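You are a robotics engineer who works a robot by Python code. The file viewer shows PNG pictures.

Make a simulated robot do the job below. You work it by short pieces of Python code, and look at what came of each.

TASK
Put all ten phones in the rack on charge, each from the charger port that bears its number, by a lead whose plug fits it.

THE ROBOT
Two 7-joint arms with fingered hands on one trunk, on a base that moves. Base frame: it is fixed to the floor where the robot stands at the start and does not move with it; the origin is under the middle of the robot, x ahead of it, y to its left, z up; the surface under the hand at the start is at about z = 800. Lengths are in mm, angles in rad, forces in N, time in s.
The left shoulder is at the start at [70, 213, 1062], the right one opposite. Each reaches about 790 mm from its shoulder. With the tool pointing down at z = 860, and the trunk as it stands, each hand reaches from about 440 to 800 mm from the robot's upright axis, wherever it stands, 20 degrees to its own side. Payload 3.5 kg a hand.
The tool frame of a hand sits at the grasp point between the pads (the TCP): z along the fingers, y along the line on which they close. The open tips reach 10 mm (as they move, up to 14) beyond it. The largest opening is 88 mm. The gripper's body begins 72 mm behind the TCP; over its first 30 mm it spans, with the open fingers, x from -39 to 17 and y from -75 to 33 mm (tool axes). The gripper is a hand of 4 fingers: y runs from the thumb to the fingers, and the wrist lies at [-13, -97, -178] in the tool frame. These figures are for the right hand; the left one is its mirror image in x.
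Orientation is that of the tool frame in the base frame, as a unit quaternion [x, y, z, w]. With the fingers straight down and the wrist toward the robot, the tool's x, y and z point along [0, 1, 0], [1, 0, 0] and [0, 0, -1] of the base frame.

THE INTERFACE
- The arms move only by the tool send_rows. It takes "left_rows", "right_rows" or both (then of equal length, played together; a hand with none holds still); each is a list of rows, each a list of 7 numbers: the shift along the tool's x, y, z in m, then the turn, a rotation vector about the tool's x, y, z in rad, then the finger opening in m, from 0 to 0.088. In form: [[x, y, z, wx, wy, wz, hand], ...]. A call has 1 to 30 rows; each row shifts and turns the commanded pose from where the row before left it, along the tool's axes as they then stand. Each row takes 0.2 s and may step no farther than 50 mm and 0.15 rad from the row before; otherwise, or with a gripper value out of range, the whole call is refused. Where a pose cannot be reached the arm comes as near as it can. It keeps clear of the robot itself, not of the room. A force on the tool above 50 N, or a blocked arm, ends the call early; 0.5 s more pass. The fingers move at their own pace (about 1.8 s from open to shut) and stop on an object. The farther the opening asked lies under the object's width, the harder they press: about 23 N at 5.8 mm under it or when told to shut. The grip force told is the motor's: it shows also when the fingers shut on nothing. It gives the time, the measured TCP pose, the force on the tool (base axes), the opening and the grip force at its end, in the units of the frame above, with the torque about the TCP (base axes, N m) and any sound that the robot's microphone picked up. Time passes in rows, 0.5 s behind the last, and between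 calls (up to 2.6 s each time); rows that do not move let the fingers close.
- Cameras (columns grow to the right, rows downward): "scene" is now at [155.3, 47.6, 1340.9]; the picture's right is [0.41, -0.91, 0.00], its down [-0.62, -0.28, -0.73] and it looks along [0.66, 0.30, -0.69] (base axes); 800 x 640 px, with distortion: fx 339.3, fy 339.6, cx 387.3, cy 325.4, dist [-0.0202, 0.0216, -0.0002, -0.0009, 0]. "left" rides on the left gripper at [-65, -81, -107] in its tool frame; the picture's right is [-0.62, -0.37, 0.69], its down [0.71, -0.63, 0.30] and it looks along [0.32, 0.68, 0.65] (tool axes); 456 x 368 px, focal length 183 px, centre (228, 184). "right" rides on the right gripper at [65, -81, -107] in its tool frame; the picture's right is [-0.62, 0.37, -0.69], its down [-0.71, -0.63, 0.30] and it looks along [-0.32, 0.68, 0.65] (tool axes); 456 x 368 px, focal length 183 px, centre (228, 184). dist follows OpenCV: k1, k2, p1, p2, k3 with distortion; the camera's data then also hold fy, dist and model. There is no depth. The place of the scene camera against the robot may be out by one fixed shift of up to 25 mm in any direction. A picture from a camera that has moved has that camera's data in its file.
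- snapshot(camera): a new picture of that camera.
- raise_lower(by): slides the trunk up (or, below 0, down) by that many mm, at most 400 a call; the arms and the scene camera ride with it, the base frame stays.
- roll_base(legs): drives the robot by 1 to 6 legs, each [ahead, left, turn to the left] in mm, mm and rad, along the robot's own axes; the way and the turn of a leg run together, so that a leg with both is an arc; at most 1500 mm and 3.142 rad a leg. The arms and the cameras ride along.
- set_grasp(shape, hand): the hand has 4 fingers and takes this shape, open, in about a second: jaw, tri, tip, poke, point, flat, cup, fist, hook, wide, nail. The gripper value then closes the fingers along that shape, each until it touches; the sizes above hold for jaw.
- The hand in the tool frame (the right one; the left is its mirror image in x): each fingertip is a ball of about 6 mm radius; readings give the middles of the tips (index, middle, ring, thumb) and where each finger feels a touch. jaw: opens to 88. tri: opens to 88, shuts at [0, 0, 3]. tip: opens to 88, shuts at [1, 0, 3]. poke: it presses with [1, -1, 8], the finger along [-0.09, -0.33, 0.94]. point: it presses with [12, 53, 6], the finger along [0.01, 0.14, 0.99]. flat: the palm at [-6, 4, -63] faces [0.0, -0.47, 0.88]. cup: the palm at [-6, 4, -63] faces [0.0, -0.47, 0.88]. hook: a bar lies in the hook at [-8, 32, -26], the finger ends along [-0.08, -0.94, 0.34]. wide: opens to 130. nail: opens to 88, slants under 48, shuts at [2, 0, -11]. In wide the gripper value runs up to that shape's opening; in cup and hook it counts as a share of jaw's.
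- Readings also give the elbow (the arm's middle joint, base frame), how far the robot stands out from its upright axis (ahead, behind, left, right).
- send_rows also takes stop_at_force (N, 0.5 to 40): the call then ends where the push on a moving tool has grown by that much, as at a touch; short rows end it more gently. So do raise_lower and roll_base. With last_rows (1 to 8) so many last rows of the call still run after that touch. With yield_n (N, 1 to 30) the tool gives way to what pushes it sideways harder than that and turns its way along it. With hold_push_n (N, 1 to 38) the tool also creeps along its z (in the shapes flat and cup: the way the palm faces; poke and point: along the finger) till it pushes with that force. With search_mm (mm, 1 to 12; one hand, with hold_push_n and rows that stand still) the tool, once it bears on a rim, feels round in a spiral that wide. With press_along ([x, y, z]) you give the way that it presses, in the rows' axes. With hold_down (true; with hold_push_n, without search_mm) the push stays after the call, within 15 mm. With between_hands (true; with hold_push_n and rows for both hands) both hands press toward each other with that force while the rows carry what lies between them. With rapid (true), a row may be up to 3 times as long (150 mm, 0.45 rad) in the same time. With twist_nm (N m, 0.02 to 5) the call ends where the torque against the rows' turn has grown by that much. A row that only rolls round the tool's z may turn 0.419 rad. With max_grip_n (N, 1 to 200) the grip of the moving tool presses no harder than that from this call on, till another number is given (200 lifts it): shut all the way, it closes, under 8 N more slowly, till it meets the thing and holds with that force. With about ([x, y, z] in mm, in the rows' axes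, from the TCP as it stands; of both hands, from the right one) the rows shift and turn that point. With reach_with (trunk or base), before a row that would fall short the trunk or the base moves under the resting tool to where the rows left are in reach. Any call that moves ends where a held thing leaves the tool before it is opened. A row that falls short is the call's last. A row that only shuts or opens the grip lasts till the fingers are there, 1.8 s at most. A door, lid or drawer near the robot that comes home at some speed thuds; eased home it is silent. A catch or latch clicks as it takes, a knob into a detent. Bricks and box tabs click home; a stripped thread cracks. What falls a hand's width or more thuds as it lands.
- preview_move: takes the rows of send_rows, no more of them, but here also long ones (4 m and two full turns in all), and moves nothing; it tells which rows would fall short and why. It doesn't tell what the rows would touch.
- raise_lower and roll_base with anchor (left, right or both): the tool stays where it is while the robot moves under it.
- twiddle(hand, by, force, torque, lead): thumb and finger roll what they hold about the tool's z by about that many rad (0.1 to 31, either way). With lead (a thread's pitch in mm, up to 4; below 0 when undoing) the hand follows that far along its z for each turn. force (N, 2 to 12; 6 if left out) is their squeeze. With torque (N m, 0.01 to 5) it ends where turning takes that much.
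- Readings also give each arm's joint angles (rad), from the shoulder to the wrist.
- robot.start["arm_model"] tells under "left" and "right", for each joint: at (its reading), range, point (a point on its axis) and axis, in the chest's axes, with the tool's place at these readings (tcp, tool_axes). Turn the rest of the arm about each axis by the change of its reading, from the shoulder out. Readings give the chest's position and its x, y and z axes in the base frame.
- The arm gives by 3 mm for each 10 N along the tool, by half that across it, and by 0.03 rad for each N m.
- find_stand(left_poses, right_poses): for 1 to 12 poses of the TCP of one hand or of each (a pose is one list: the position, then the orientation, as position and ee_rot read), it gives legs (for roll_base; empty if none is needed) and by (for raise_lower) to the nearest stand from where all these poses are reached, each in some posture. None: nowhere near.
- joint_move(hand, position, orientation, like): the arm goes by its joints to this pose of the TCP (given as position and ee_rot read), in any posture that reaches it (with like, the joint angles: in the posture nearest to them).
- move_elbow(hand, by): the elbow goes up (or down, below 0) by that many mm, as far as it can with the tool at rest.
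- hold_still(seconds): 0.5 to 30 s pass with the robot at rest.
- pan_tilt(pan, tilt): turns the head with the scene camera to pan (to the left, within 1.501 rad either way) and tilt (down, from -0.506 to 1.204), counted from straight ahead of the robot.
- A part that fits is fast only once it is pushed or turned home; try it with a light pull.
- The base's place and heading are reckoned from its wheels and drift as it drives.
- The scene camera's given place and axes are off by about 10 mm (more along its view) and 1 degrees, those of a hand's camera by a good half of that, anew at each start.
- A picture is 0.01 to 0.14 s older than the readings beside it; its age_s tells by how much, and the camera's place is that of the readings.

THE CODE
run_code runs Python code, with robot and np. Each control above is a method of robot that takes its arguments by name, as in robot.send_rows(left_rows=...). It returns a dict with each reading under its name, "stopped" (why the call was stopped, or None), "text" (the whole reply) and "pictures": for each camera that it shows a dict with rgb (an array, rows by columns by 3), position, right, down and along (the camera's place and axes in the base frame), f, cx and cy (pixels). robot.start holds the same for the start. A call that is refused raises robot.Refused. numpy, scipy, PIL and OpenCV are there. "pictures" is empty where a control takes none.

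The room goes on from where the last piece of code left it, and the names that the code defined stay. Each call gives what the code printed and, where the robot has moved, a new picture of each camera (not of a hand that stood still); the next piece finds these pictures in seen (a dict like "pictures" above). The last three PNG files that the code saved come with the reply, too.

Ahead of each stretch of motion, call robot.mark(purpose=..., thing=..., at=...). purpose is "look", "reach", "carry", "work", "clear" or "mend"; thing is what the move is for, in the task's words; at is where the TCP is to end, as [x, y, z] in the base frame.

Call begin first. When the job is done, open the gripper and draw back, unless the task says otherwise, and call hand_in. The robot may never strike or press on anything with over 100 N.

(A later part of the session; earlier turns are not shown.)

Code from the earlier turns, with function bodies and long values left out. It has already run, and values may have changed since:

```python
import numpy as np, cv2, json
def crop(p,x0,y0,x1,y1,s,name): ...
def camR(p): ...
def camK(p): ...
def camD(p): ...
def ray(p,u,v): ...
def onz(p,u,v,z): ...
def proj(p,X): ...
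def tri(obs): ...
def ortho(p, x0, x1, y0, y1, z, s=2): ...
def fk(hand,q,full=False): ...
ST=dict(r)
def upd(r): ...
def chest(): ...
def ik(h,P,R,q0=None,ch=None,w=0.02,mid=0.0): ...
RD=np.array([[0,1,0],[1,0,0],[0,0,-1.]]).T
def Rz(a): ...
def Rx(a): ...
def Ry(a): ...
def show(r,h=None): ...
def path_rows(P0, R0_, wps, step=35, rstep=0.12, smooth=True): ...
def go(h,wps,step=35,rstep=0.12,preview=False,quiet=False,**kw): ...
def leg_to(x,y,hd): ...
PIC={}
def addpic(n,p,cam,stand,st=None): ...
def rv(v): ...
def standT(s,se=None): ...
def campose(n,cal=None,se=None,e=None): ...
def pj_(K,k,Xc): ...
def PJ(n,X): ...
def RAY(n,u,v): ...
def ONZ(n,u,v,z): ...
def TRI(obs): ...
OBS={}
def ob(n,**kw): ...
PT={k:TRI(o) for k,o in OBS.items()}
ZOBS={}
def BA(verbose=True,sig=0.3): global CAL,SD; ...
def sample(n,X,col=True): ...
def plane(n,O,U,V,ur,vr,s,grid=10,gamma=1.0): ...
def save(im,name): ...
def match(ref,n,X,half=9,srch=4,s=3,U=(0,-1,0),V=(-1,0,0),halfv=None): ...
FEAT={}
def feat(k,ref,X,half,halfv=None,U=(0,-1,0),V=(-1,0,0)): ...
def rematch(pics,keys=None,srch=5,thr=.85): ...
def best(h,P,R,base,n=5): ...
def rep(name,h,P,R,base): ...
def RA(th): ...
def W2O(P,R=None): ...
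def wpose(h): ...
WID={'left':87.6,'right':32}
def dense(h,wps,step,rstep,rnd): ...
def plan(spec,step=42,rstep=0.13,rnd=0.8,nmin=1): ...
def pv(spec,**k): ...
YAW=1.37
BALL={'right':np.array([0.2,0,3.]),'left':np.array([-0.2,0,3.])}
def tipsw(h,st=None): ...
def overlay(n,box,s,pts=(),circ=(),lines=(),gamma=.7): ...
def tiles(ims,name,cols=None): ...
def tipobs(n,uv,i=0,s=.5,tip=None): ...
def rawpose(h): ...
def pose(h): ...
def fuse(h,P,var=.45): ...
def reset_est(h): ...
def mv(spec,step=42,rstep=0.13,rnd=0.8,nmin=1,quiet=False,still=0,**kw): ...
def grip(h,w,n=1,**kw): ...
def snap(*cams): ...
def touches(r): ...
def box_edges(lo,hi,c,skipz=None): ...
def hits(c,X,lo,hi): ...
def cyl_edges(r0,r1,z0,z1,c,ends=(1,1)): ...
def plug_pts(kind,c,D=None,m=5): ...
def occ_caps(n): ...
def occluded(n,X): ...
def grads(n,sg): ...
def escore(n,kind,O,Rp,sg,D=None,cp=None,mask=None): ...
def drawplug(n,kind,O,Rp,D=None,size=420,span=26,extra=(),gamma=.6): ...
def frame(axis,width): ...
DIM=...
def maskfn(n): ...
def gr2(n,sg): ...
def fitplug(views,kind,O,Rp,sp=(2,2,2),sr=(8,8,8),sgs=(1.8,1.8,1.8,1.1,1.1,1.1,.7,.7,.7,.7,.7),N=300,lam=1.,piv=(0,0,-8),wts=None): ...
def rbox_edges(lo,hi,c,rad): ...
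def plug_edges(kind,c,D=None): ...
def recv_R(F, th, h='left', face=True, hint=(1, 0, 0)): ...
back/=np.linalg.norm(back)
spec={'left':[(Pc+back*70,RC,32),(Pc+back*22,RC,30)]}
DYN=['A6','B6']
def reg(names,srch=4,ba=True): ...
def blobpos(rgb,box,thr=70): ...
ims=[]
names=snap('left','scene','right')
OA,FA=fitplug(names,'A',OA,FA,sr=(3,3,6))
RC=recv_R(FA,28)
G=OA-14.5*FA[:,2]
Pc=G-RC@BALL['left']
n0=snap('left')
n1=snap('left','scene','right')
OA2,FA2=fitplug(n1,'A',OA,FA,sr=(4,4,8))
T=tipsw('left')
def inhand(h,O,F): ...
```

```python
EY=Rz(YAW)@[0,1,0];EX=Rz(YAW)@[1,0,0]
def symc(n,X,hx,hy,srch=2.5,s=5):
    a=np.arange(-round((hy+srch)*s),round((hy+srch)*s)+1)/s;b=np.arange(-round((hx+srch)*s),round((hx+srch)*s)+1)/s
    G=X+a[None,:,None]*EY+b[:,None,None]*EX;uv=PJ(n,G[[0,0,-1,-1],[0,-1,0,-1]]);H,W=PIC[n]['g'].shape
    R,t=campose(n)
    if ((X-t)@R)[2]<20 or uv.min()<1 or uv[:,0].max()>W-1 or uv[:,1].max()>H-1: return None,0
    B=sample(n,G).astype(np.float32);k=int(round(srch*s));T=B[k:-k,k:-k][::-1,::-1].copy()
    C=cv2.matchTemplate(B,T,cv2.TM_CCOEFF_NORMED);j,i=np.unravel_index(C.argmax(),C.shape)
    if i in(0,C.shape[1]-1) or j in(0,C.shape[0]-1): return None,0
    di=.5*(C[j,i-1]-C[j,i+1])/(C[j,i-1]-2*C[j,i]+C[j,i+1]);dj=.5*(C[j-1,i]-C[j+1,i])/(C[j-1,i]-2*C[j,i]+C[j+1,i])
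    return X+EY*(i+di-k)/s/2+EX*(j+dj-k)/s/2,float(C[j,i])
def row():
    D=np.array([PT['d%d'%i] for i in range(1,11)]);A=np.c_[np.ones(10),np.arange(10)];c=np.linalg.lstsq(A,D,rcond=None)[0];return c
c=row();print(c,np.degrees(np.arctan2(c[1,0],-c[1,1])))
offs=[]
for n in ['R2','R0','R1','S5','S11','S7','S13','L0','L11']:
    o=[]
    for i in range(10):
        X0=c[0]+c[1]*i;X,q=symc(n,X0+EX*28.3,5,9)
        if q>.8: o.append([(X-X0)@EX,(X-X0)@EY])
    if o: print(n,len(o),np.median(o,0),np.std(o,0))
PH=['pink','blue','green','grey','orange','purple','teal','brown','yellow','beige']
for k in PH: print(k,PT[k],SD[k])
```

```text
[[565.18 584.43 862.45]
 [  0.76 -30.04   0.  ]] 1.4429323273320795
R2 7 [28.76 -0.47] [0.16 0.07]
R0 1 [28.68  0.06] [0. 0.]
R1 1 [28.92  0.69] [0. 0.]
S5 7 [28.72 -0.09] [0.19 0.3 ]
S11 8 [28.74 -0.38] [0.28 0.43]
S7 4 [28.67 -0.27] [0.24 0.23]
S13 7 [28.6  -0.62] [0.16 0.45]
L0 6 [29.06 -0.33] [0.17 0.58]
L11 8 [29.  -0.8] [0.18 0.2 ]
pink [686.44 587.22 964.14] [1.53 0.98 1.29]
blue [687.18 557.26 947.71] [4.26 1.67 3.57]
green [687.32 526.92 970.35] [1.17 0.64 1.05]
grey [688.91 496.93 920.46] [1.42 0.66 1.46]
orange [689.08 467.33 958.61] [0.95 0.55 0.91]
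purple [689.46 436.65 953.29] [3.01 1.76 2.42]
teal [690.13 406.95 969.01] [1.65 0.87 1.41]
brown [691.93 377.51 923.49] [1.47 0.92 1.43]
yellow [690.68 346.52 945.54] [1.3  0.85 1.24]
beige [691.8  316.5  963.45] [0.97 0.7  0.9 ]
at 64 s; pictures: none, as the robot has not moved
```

```python
ZOBS.update(A4=(807,.9),A5=(807,.9))
def resock(pics,thr=.9,keys=PH):
    for k in keys:
        for n in pics:
            if occluded(n,PT[k][None]+np.array([[0,0,0],[6,0,0],[-6,0,0],[0,5,0],[0,-5,0.]])).any(): OBS[k].pop(n,None);continue
            X,q=symc(n,PT[k],7.5,5,srch=2.5)
            if q>thr: OBS[k][n]=PJ(n,X)
            elif n in OBS[k] and len(n)>2: OBS[k].pop(n)
for it in range(2):
    resock(['R2','R0','R1','S5','S11','S7','S13','S14','S15','S17','S4','S0','L11','L2']);BA(False)
for k in PH: print(k,PT[k],SD[k],len(OBS[k]))
def port(i):
    c=row();return c[0]+c[1]*(i-1)+EX*28.75-EY*.35
print(port(1),port(10))
FPORT=frame([0,0,-1],EY);FSOCK=frame([0,0,-1],EX)
def tcp_for(ih,tip,F,kind):
    o,f=ih;F=F.copy()
    best_=None
    for s in(1,-1):
        Fs=F*np.array([s,s,1]);R=Fs@f.T
        if best_ is None or R[0,1]>best_[1][0,1]: best_=(tip-Fs[:,2]*DIM[kind]['l']-R@o,R)
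    return best_
ax=np.array([.47,-.025,.88]);IH=(np.array([6.5,1.0,15.3]),frame(ax,[.88,.07,-.47]))
Pa,Ra=tcp_for(IH,port(1)+[0,0,14],FPORT,'A');print(Pa,Ra)
RW=Rz(-15)@Rx(80)@RD
spec={'left':[((520,560,935),Rz(-15)@Rx(-28)@RD,0),(Pa+[0,0,15],Ra,0),(Pa,Ra,0,15)],'right':[((530,440,1090),Rz(10)@Rx(60)@RD,0),((550,450,965),RW,0)]}
pv(spec)
```

```text
pink [686.2  586.58 964.1 ] [0.83 0.57 0.77] 10
blue [688.01 556.96 947.33] [3.89 1.52 3.24] 2
green [687.3  526.62 970.31] [0.79 0.52 0.74] 11
grey [689.15 496.85 920.06] [1.36 0.65 1.36] 2
orange [689.12 466.71 958.33] [0.83 0.51 0.76] 11
purple [689.73 436.52 952.74] [1.36 0.8  1.2 ] 4
teal [690.53 406.65 968.29] [0.93 0.54 0.85] 10
brown [692.56 377.51 922.77] [1.41 0.89 1.33] 3
yellow [691.16 346.38 944.97] [1.23 0.83 1.14] 4
beige [692.56 316.56 962.52] [0.75 0.55 0.69] 11
[594.28 584.71 861.85] [601.03 314.21 862.  ]
[592.74 586.04 901.57] [[-0.07  1.    0.07]
 [ 0.88  0.09 -0.47]
 [-0.47  0.03 -0.88]]
11 rows: ['every row is in reach']
at 64 s; pictures: scene
```

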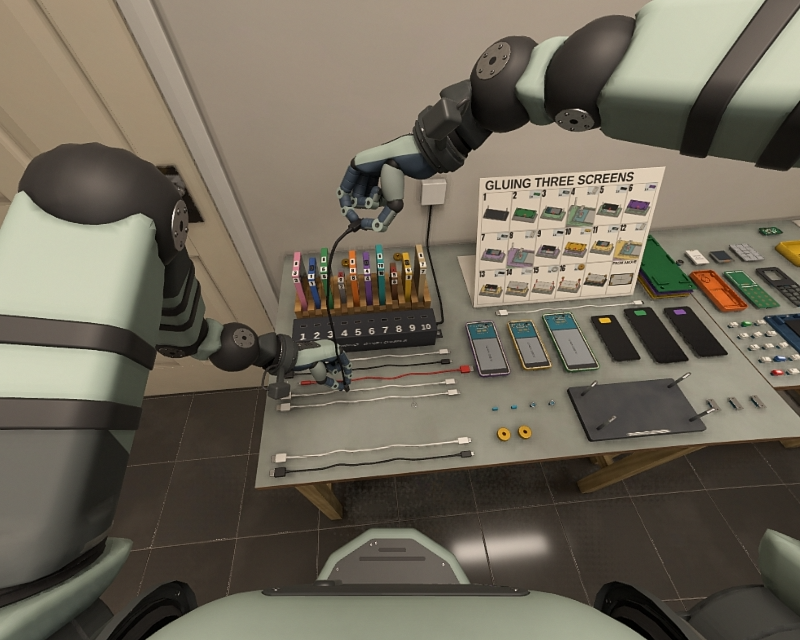

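```python
robot.mark(purpose="carry",thing="charger plug of the black lead to port 1",at=list(Pa-[0,0,23]))
r=mv(spec,step=35);names=snap('left','scene','right');reg(names)
def held(h,ih):
    P,R=wpose(h);return P+R@ih[0],R@ih[1]
O,F=held('left',IH);O2,F2=fitplug(names,'A',O,F,sp=(1.5,1,1.5),sr=(3,5,4))
print('tip',O2+F2[:,2]*9.2-port(1),F2.T)
tiles([drawplug(n,'A',O2,F2,size=460,span=32,extra=[(port(1),.5)]) for n in names],'a.png')
```

```text
left [593.5, 586.8, 900.7] [0.656, 0.716, -0.152, 0.187] F [1.1, -0.1, 0.8] T [-0.01, -0.01, 0.01] w 9.9 g 23.3 q [1.993, 0.035, -0.297, 1.672, -0.616, 0.412, 0.241] elb [363.0, 635.7, 1309.6]
t 67.2 stopped None ['left_touch: [[-1.3, 5.4, 1.9], -, -, [-0.4, -3.0, 1.3]]', 'right_touch: [[3.0, 4.7, -10.6], -, -, [2.1, -7.2, -10.9]]', "left joints allow a turn about the tool's z of: [1.222, -2.443]", "right joints allow a turn about the tool's z of: [3.316, -1.222]"]
   err [ 0.76  0.76 -0.87] [ 0.29 -0.12  0.03] est [593.23 586.53 901.01]
right [549.3, 449.8, 964.5] [0.608, 0.465, 0.509, -0.392] F [1.1, 1.0, -0.6] T [0.01, 0.01, 0.02] w 6.4 g 4.7 q [1.347, 0.457, 0.937, 1.663, -0.693, 0.464, -0.33] elb [306.2, 86.8, 1135.5]
t 67.2 stopped None ['left_touch: [[-1.3, 5.4, 1.9], -, -, [-0.4, -3.0, 1.3]]', 'right_touch: [[3.0, 4.7, -10.6], -, -, [2.1, -7.2, -10.9]]', "left joints allow a turn about the tool's z of: [1.222, -2.443]", "right joints allow a turn about the tool's z of: [3.316, -1.222]"]
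   err [-0.7 -0.2 -0.5] [ 0.06  0.18 -0.02] est [549.48 449.85 964.63]
snap ['L21', 'S19', 'R25']
{'L21': (8, array([-0.1,  0.1,  0.3,  0.3,  0.1, -0.4])), 'S19': (21, array([ 0. ,  0. ,  0.2,  0.1,  0.1, -0.2])), 'R25': (4, array([-0.3, -0.1,  0.1,  0.3, -0.3,  0.3]))}
fit A score 79.0 shift [-0.39  0.13  1.32] turn [ 0.43 -1.31 -0.17]
tip [ 0.03 -0.29 12.19] [[-0.03  1.   -0.02]
 [ 1.    0.03 -0.01]
 [-0.01 -0.02 -1.  ]]
at 67 s; pictures: scene, right, left, a.png
```

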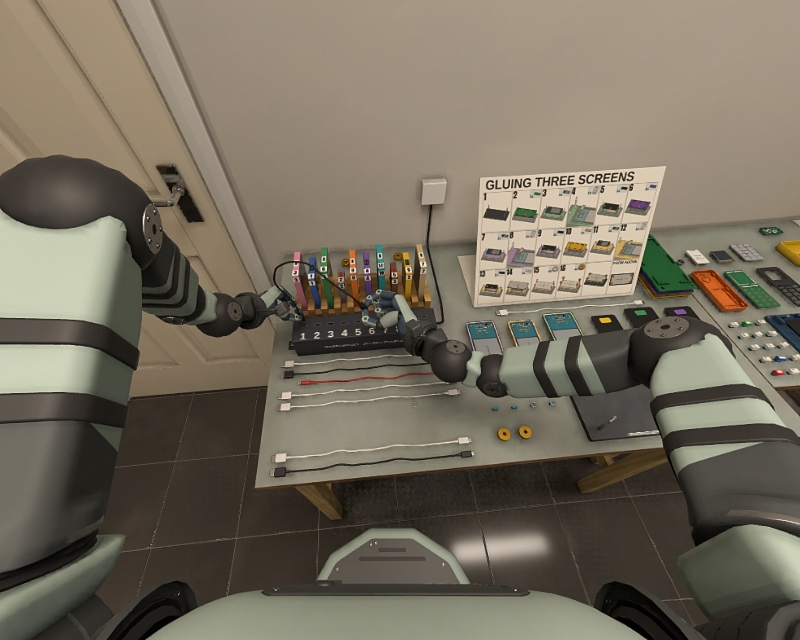

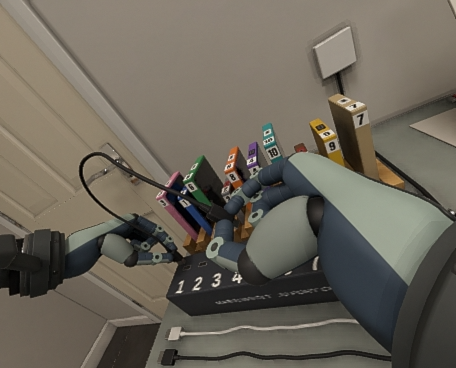

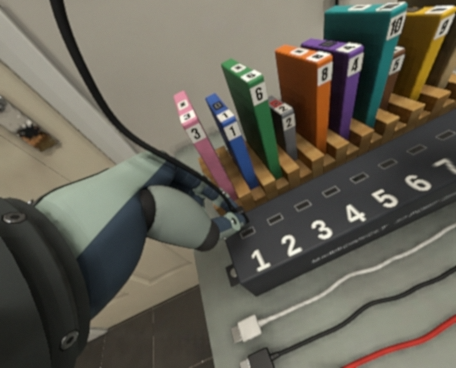

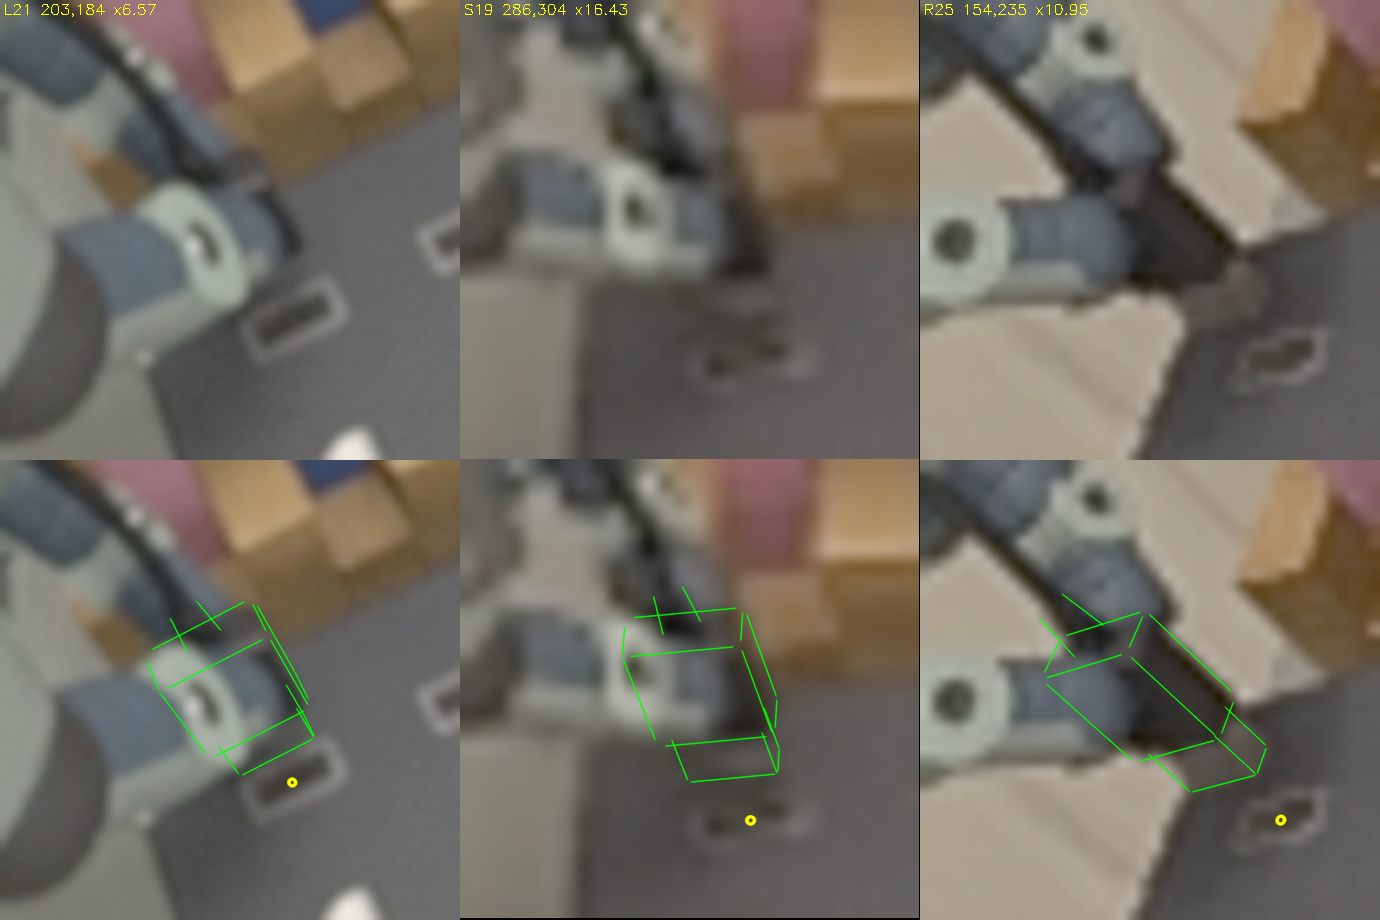

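```python
robot.mark(purpose="work",thing="charger plug into port 1",at=list(Pa-[0,0,23]))
P,R=wpose('left');z0=P[2]-12.2
r=mv({'left':[(P+[0,0.3,-8],R,0,5),(P+[0,0.3,-23],R,0,1.5)]},rnd=0.01,stop_at_force=5)
print('depth',z0-wpose('left')[0][2]);names=snap('right','left')
O,F=held('left',IH);tiles([drawplug(n,'A',O,F,size=460,span=32,extra=[(port(1),.5)]) for n in names],'a.png')
```

```text
left [593.1, 586.4, 888.8] [0.656, 0.716, -0.151, 0.186] F [0.1, 0.5, 0.7] T [-0.01, -0.01, 0.0] w 10.0 g 22.6 q [1.957, 0.04, -0.286, 1.642, -0.607, 0.422, 0.239] elb [365.0, 638.1, 1298.3]
t 69.3 stopped stopped in row 8 (left hand): the force on the tool changed by as much as was asked; the commanded pose now lies on the row's line, as far along as the tool got ['left_touch: [[-1.2, 4.3, 1.9], -, -, [0.0, -3.0, 0.5]]', 'right_touch: [[3.2, 4.2, -11.0], -, -, [2.8, -7.8, -10.6]]', "left joints allow a turn about the tool's z of: [1.222, -2.443]", "stopped in row 8 (left hand): the force on the tool changed by as much as was asked; the commanded pose now lies on the row's line, as far along as the tool got"]
   err [ 0.35 -0.2  10.8 ] [ 0.24 -0.07 -0.02] est [593.1 586.4 888.8]
depth -0.0026169832538016635
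snap ['R26', 'L22']
at 69 s; pictures: scene, left, a.png
```

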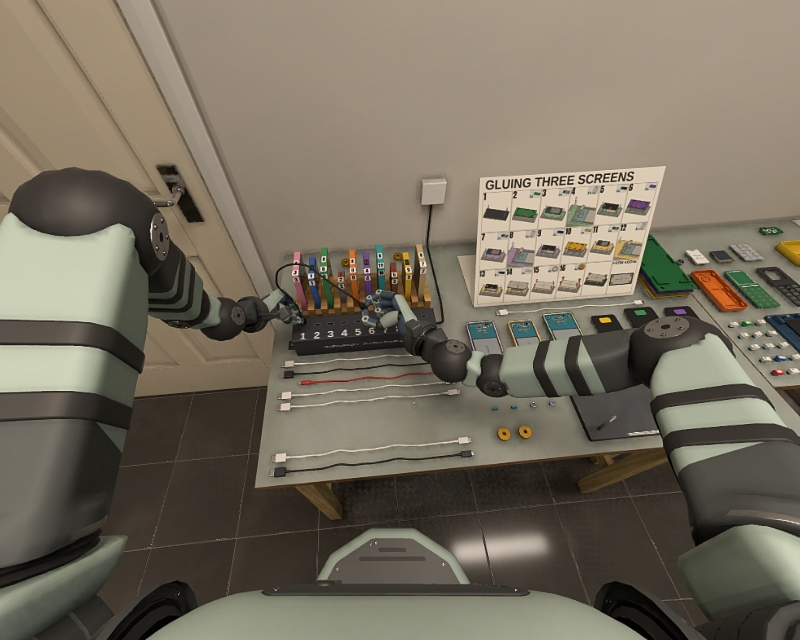

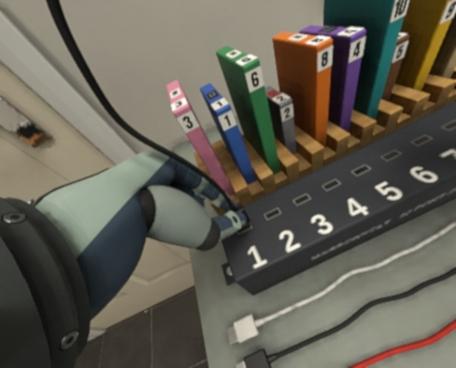

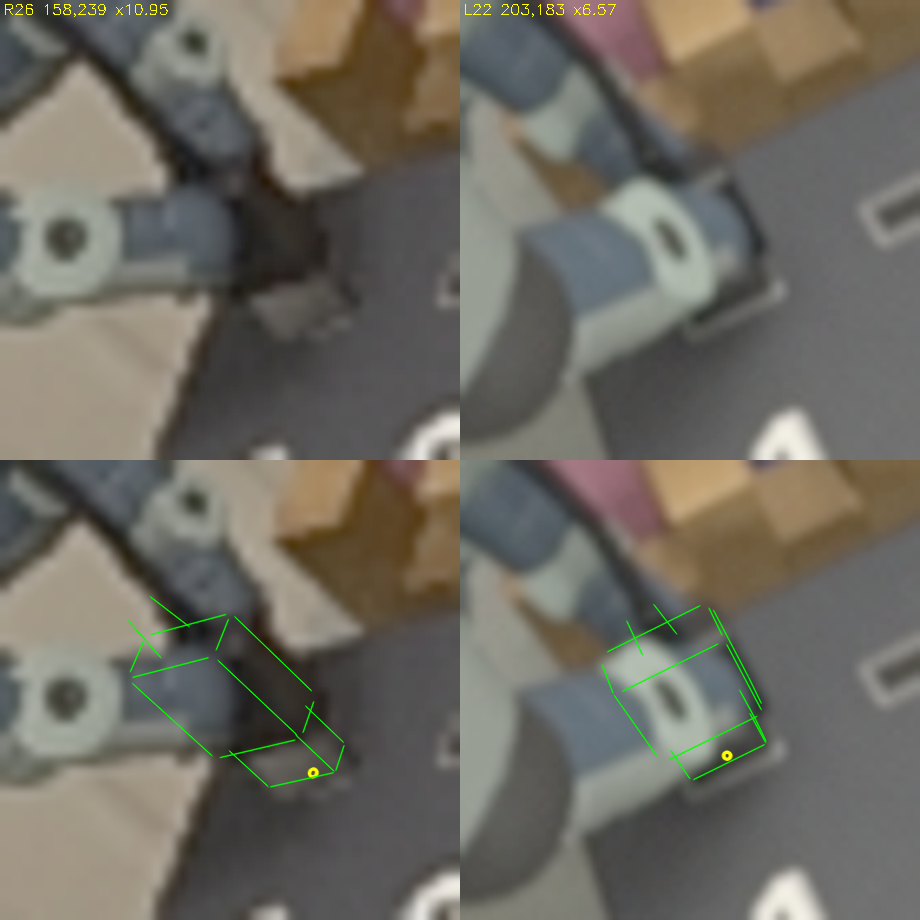

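```python
def press(h,n,rows=3,search=None,**kw):
    P,R=wpose(h);d=R.T@np.array([0,0,-1.])
    if search: kw['search_mm']=search
    r=upd(robot.send_rows(**{h+'_rows':[[0,0,0,0,0,0,WID[h]/1000]]*rows},hold_push_n=n,press_along=[float(x) for x in d],**kw));reset_est(h);show(r,h);print('   moved',wpose(h)[0]-P);return r
r=press('left',12,search=3)
print('depth',z0-wpose('left')[0][2]);names=snap('right','left')
O,F=held('left',IH);tiles([drawplug(n,'A',O,F,size=460,span=32,extra=[(port(1),.5)]) for n in names],'a.png')
```

```text
left [595.0, 589.9, 882.9] [0.655, 0.715, -0.156, 0.188] F [-3.7, -0.5, 8.0] T [0.01, 0.03, -0.07] w 9.2 g 22.6 q [1.934, 0.066, -0.278, 1.613, -0.613, 0.41, 0.225] elb [366.7, 642.5, 1290.2]
t 86.3 stopped None ['left_mean force: [-0.36, 0.65, 5.45]', 'left_touch: [[-0.7, 3.3, 1.4], -, -, [-1.7, -3.5, 2.3]]', 'right_mean force: [-0.01, 0.02, -0.09]', 'right_touch: [[2.6, 4.5, -11.9], -, -, [1.7, -6.9, -12.7]]', "left joints allow a turn about the tool's z of: [1.047, -2.443]", 'the left tool went since the first touch: [1.7, 3.4, -4.8]']
   moved [ 2.11  4.08 -6.04]
depth 5.897383016746176
snap ['R27', 'L23']
at 86 s; pictures: scene, left, a.png
```

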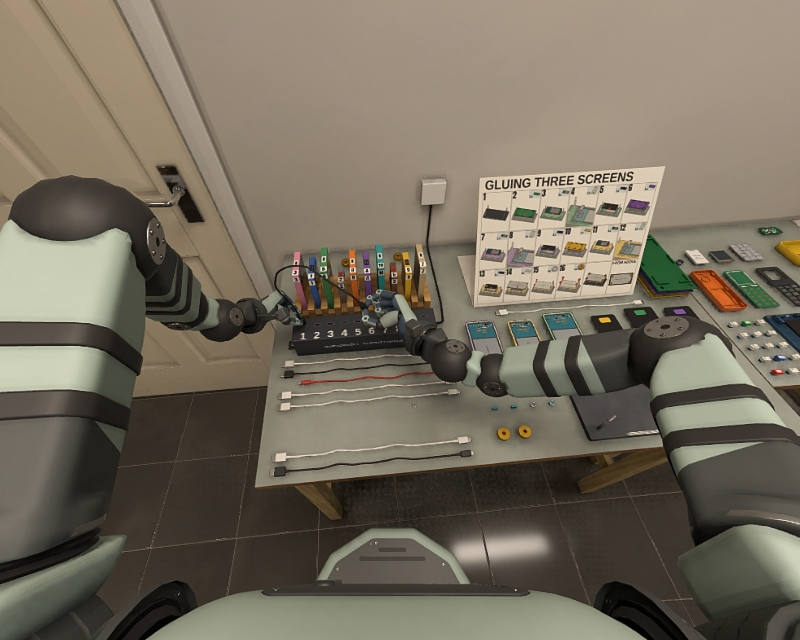

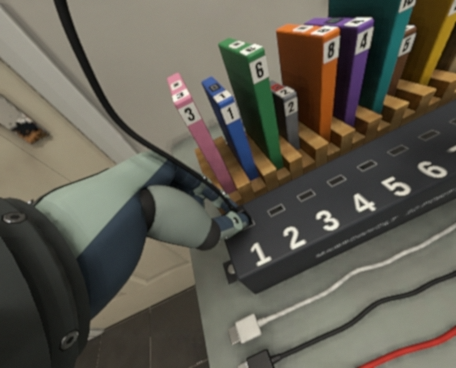

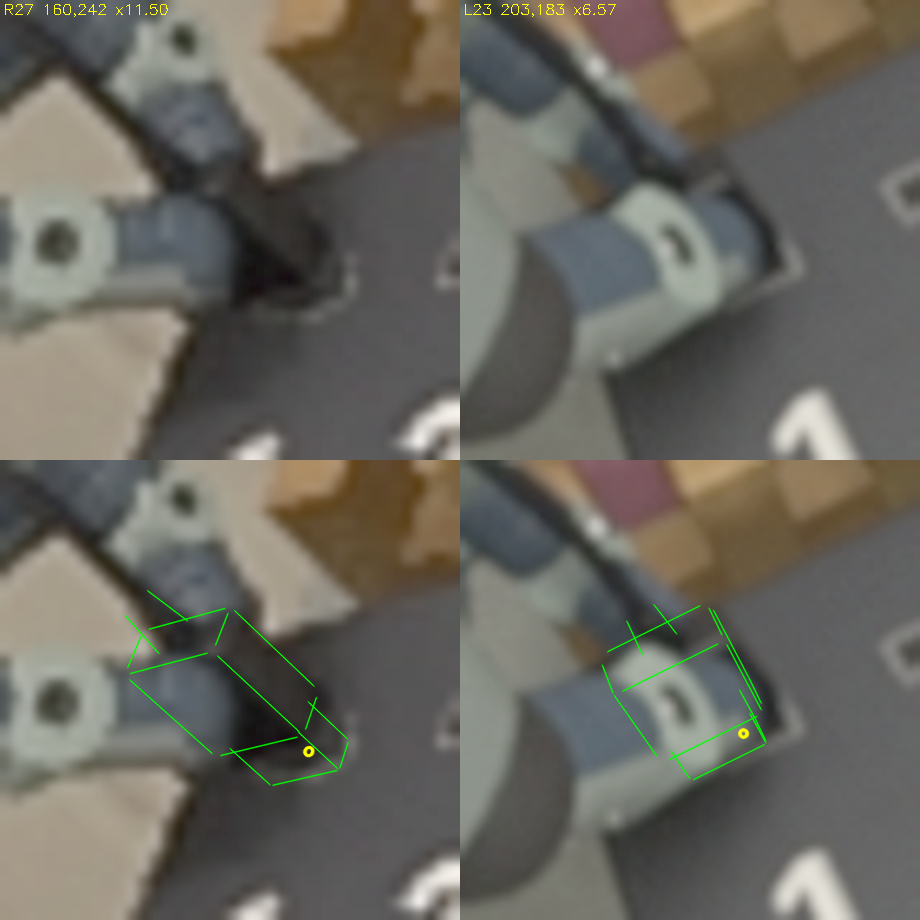

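```python
P,R=wpose('left')
r=mv({'left':[(np.array([593.3,586.3,P[2]]),R,0)]},step=2)
r=press('left',14,rows=6)
print('depth',z0-wpose('left')[0][2]);names=snap('right','left','scene')
O=port(1);tiles([drawplug(n,'A',O,FPORT,size=460,span=32,extra=[(port(1),.5)]) for n in names],'a.png')
```

```text
left [595.3, 588.2, 883.1] [0.655, 0.715, -0.154, 0.189] F [-1.0, 1.5, 7.1] T [0.0, -0.01, -0.07] w 9.2 g 22.8 q [1.937, 0.061, -0.274, 1.621, -0.604, 0.417, 0.229] elb [368.1, 642.9, 1293.8]
t 87.0 stopped None ['left_touch: [[-0.4, 4.2, 0.5], -, -, [-2.2, -3.9, 1.9]]', 'right_touch: [[2.9, 3.5, -11.7], -, -, [2.6, -6.6, -11.8]]', "left joints allow a turn about the tool's z of: [1.047, -2.443]"]
   err [2.  1.9 0. ] [ 0.19 -0.15  0.05] est [594.03 586.99 883.1 ]
left [594.1, 587.6, 882.3] [0.655, 0.716, -0.152, 0.191] F [-2.4, 1.7, 13.5] T [-0.05, 0.07, -0.05] w 10.7 g 22.6 q [1.93, 0.063, -0.272, 1.613, -0.606, 0.421, 0.229] elb [367.8, 643.7, 1288.2]
t 88.5 stopped None ['left_mean force: [-2.03, 2.19, 11.8]', 'left_touch: [[-0.6, 3.5, 0.9], -, -, [-1.2, -4.3, 1.9]]', 'right_mean force: [-0.05, -0.1, -0.05]', 'right_touch: [[2.6, 3.9, -10.5], -, -, [2.3, -7.4, -11.3]]', "left joints allow a turn about the tool's z of: [1.047, -2.443]"]
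   moved [ 0.07  0.61 -0.8 ]
depth 6.497383016746198
snap ['R28', 'L24', 'S20']
at 89 s; pictures: scene, a.png
```

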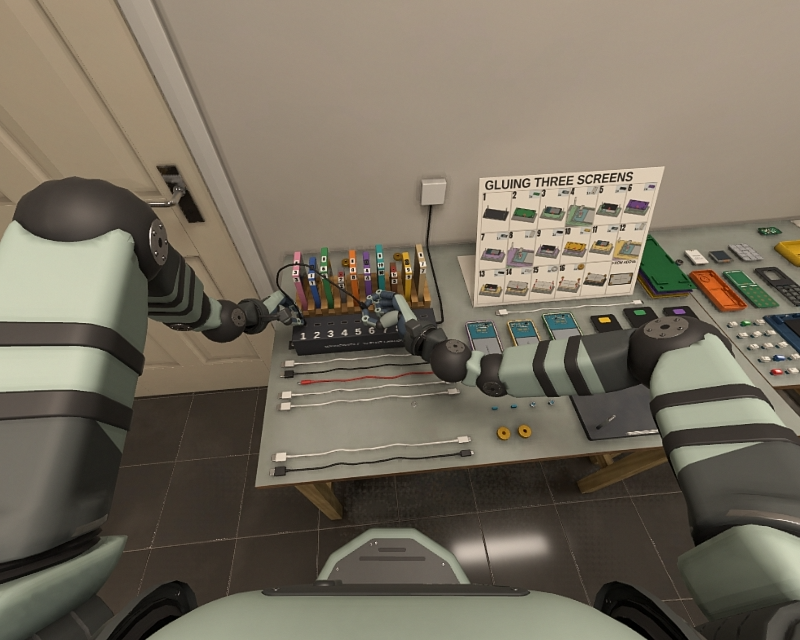

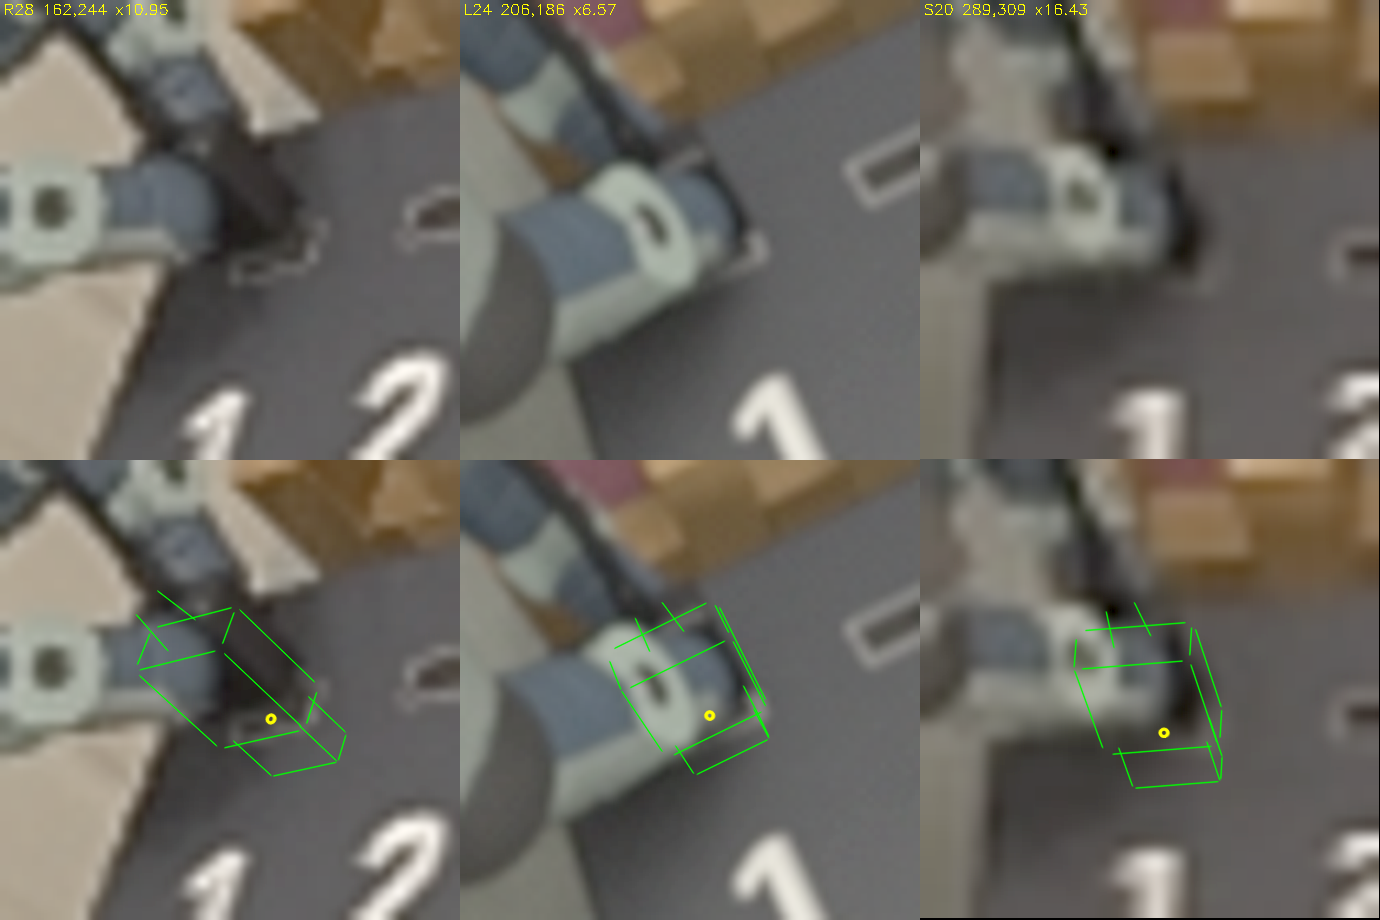

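```python
reg(names)
O2,F2=fitplug(names,'A',port(1)+[0,0.5,4],FPORT,sp=(1.2,.8,2),sr=(3,7,4),piv=(0,0,4))
print('front face',O2-port(1),F2.T);inhand('left',O2,F2)
tiles([drawplug(n,'A',O2,F2,size=460,span=22,extra=[(port(1),.5)],gamma=.45) for n in names],'a.png')
```

```text
{'R28': (4, array([-0.3,  0.2, -0.3, -0.5, -0.5,  0.3])), 'L24': (8, array([ 0.2, -0.5,  0.3,  0.6,  0.2, -0.5])), 'S20': (18, array([ 0. ,  0. ,  0. ,  0.1,  0.1, -0. ]))}
fit A score 73.4 shift [-0.36  0.75 -0.72] turn [ 2.27 -1.21 -0.83]
front face [0.92 0.24 4.72] [[-0.04  1.   -0.02]
 [ 1.    0.04 -0.04]
 [-0.04 -0.02 -1.  ]]
in hand left [ 4.69  0.5  15.6 ] axis [ 0.46 -0.07  0.89] width [ 0.89  0.06 -0.45]
at 89 s; pictures: a.png
```

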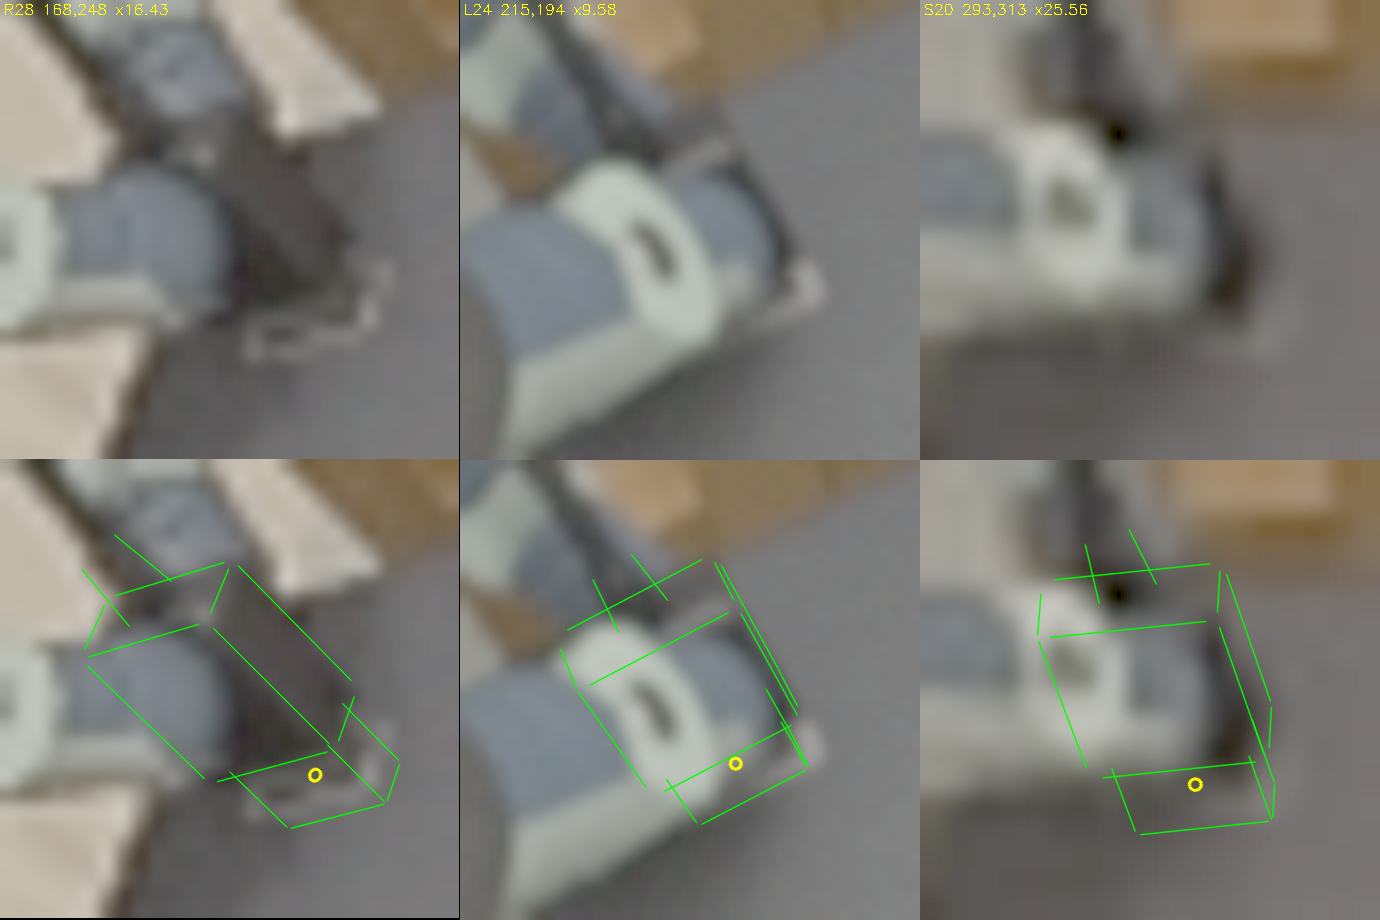

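```python
def pressmv(h,n,steps,turns=None,**kw):
    P,R=wpose(h);d=R.T@np.array([0,0,-1.]);turns=turns or [(0,0,0)]*len(steps)
    rows=[[*map(float,R.T@np.array(s,float)/1000),*map(float,R.T@np.radians(t)),WID[h]/1000] for s,t in zip(steps,turns)]
    r=upd(robot.send_rows(**{h+'_rows':rows},hold_push_n=n,press_along=[float(x) for x in d],**kw));reset_est(h);show(r,h);print('   moved',wpose(h)[0]-P,ST[h+'_fingertips']);return r
r=pressmv('left',16,[(-.4,.3,0),(-.4,.2,0),(0,0,0),(0,0,0),(0,0,0),(0,0,0)])
print('depth',z0-wpose('left')[0][2]);names=snap('right','left','scene')
O=port(1);tiles([drawplug(n,'A',O,FPORT,size=460,span=22,extra=[(port(1),.5)],gamma=.45) for n in names],'a.png')
```

```text
left [595.1, 588.2, 878.8] [0.656, 0.714, -0.153, 0.19] F [-2.2, 1.6, 10.5] T [0.0, 0.02, 0.0] w 10.7 g 22.7 q [1.922, 0.063, -0.271, 1.611, -0.604, 0.426, 0.227] elb [366.1, 643.6, 1284.2]
t 90.0 stopped None ['left_mean force: [-2.15, 1.97, 13.99]', 'left_touch: [[-0.1, 4.4, 1.6], -, -, [-1.3, -3.5, 0.6]]', 'right_mean force: [0.12, -0.01, -0.17]', 'right_touch: [[3.5, 3.5, -11.5], -, -, [1.7, -6.7, -12.5]]', "left joints allow a turn about the tool's z of: [1.047, -2.443]", 'heard: snap']
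   moved [ 1.19  0.3  -3.56] [[-1.5, 6.8, 1.0], [7.2, -1.7, -49.3], [21.0, -3.9, -54.6], [-2.5, -7.1, 1.2]]
depth 9.997383016746198
snap ['R29', 'L25', 'S21']
at 90 s; pictures: scene, left, a.png
```

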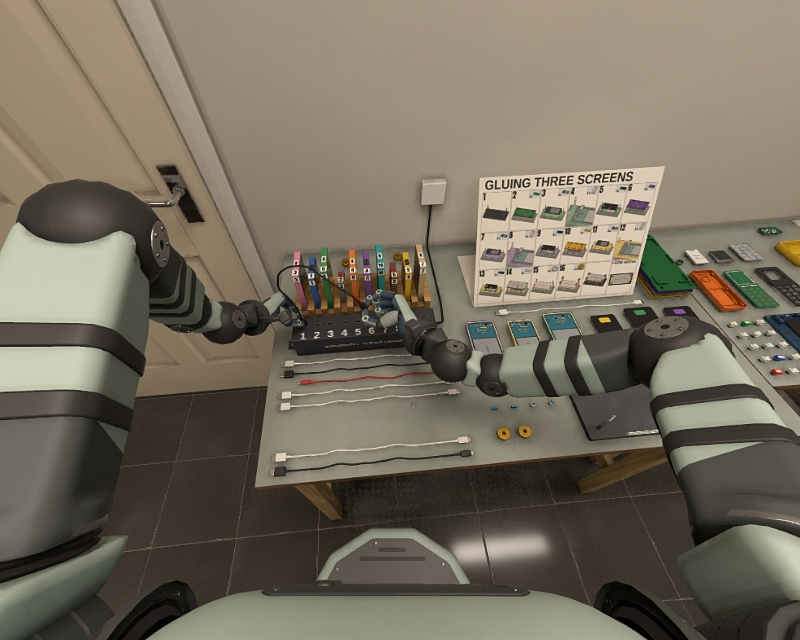

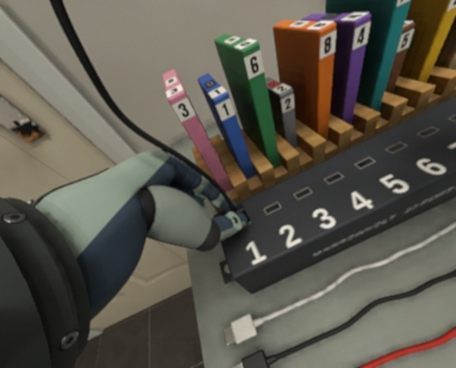

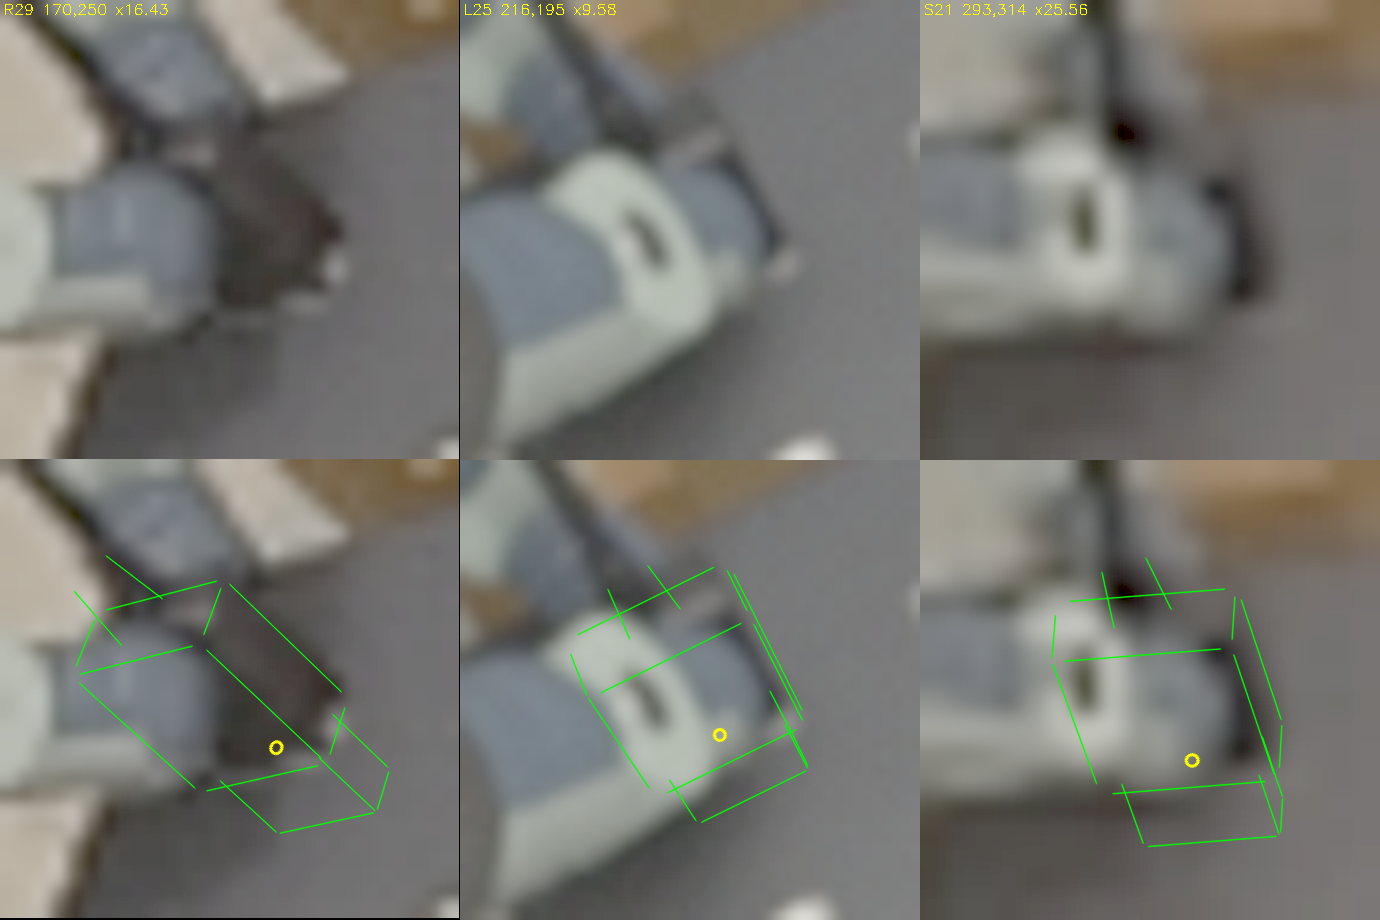

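```python
r=press('left',17,rows=4)
P,R=wpose('left');print('depth',z0-P[2])
r=mv({'left':[(P+[0,0,5.5],R,0)]},step=2,still=2)
names=snap('right','left','scene')
O=port(1);tiles([drawplug(n,'A',O,FPORT,size=460,span=22,extra=[(port(1),.5)],gamma=.45) for n in names],'a.png')
```

```text
left [593.7, 587.1, 877.6] [0.655, 0.714, -0.153, 0.191] F [-2.0, 0.9, 16.9] T [-0.03, 0.03, -0.07] w 10.7 g 23.2 q [1.913, 0.066, -0.269, 1.604, -0.606, 0.431, 0.225] elb [365.9, 644.2, 1284.4]
t 91.1 stopped None ['left_mean force: [-2.11, 0.48, 14.21]', 'left_touch: [[-1.7, 3.3, 1.2], -, -, [-0.8, -4.0, 0.5]]', 'right_mean force: [0.08, 0.04, -0.27]', 'right_touch: [[3.1, 4.2, -11.4], -, -, [1.6, -6.6, -11.8]]', "left joints allow a turn about the tool's z of: [1.047, -2.443]"]
   moved [-0.74 -0.71 -1.35]
depth 11.19738301674613
left [593.5, 586.1, 878.0] [0.654, 0.716, -0.153, 0.19] F [-2.4, 0.4, 8.6] T [0.01, 0.05, 0.01] w 10.2 g 22.8 q [1.923, 0.063, -0.267, 1.613, -0.602, 0.424, 0.227] elb [367.8, 644.3, 1288.1]
t 92.3 stopped None ['left_mean force: [-2.48, 0.04, 8.24]', 'left_touch: [[-1.1, 3.7, 1.5], -, -, [-1.4, -3.5, 1.7]]', 'right_mean force: [0.05, 0.02, -0.04]', 'right_touch: [[3.2, 4.1, -10.2], -, -, [2.2, -7.4, -12.8]]', "left joints allow a turn about the tool's z of: [1.047, -2.443]"]
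   err [-0.2 -1.  -5.1] [0.09 0.14 0.21] est [593.5 586.1 878. ]
snap ['R30', 'L26', 'S22']
at 92 s; pictures: scene, a.png
```

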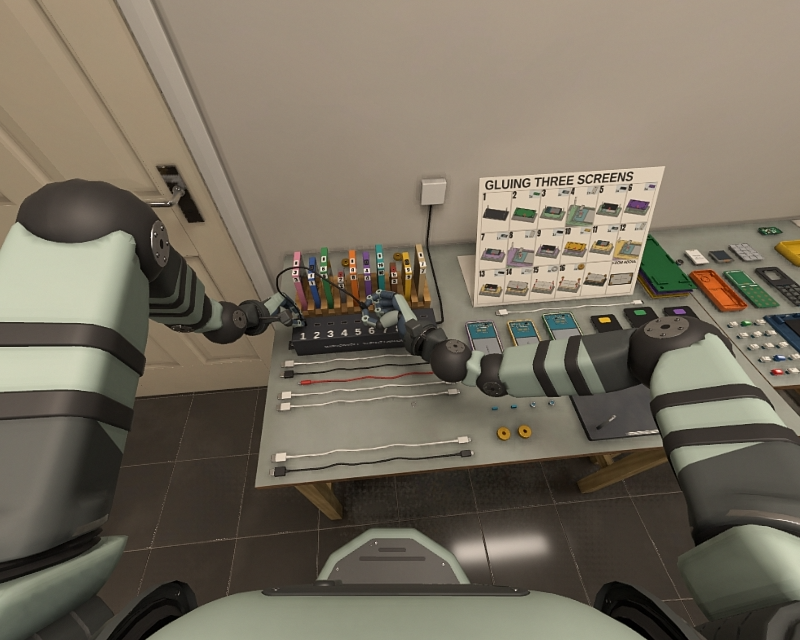

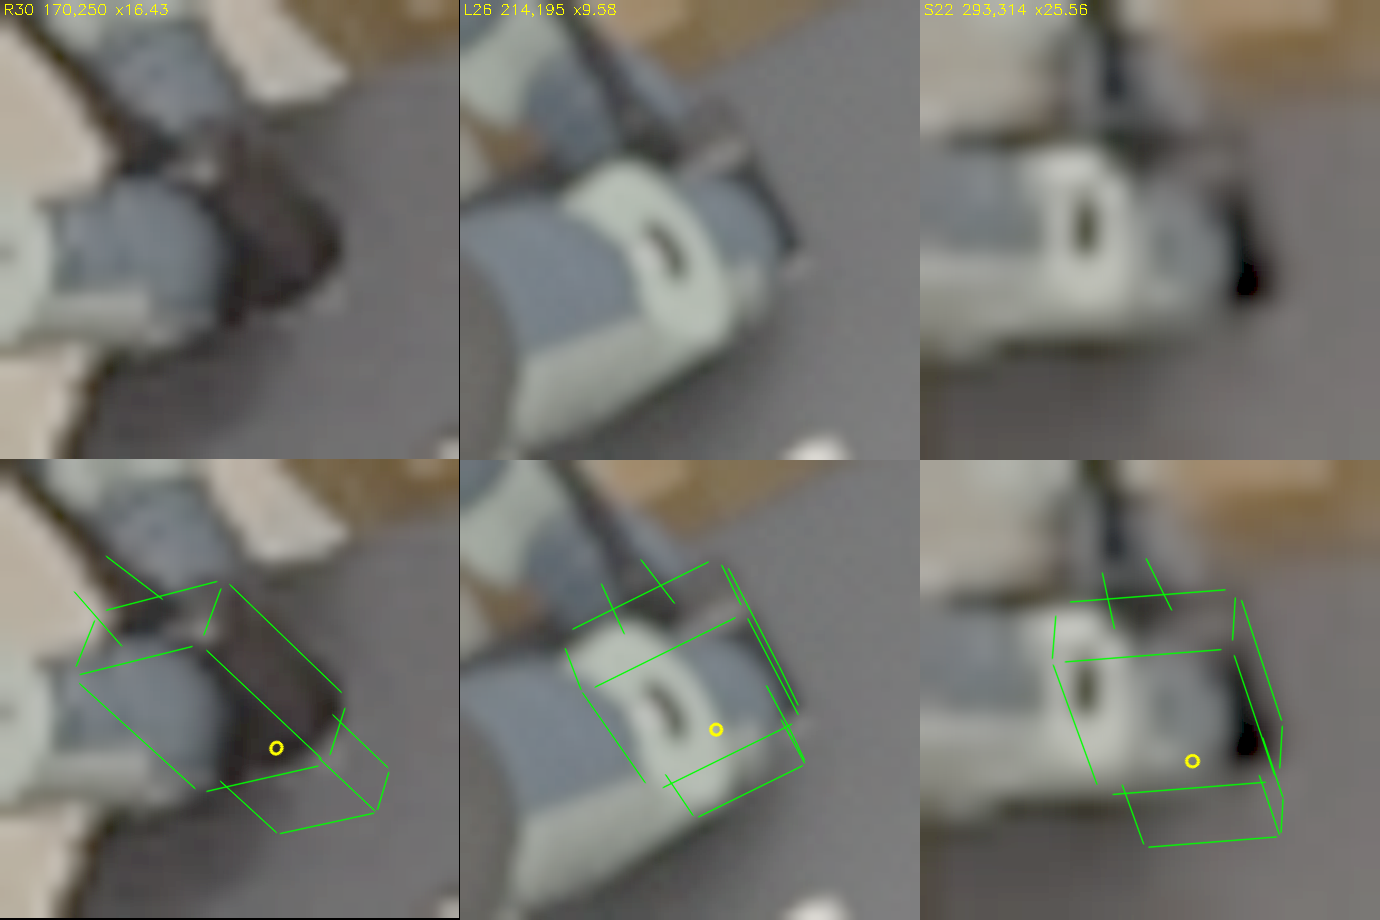

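```python
def rel(h,d,n=1,still=0,w=None,**kw):
    P,R=wpose(h);w=WID[h] if w is None else w
    rows=[[*map(float,R.T@np.array(d,float)/1000/n),0,0,0,w/1000]]*n+[[0,0,0,0,0,0,w/1000]]*still
    r=upd(robot.send_rows(**{h+'_rows':rows},**kw));WID[h]=w;reset_est(h);show(r,h);print('   moved',wpose(h)[0]-P);return r
r=rel('left',(0,0,6),n=3,still=2)
```

```text
left [593.3, 587.0, 879.4] [0.655, 0.716, -0.154, 0.186] F [-1.3, -2.4, -3.0] T [-0.02, 0.0, 0.0] w 9.6 g 22.8 q [1.936, 0.061, -0.269, 1.628, -0.6, 0.424, 0.223] elb [368.9, 643.1, 1292.8]
t 93.4 stopped None ['left_mean force: [-0.47, -2.08, -1.52]', 'left_touch: [[-0.5, 3.5, 1.6], -, -, [-0.6, -4.1, 2.6]]', 'right_mean force: [-0.37, -0.42, -0.44]', 'right_touch: [[2.8, 4.4, -10.6], -, -, [1.8, -7.6, -13.1]]', "left joints allow a turn about the tool's z of: [1.047, -2.443]"]
   moved [-0.2  0.9  1.4]
at 93 s; pictures: scene
```

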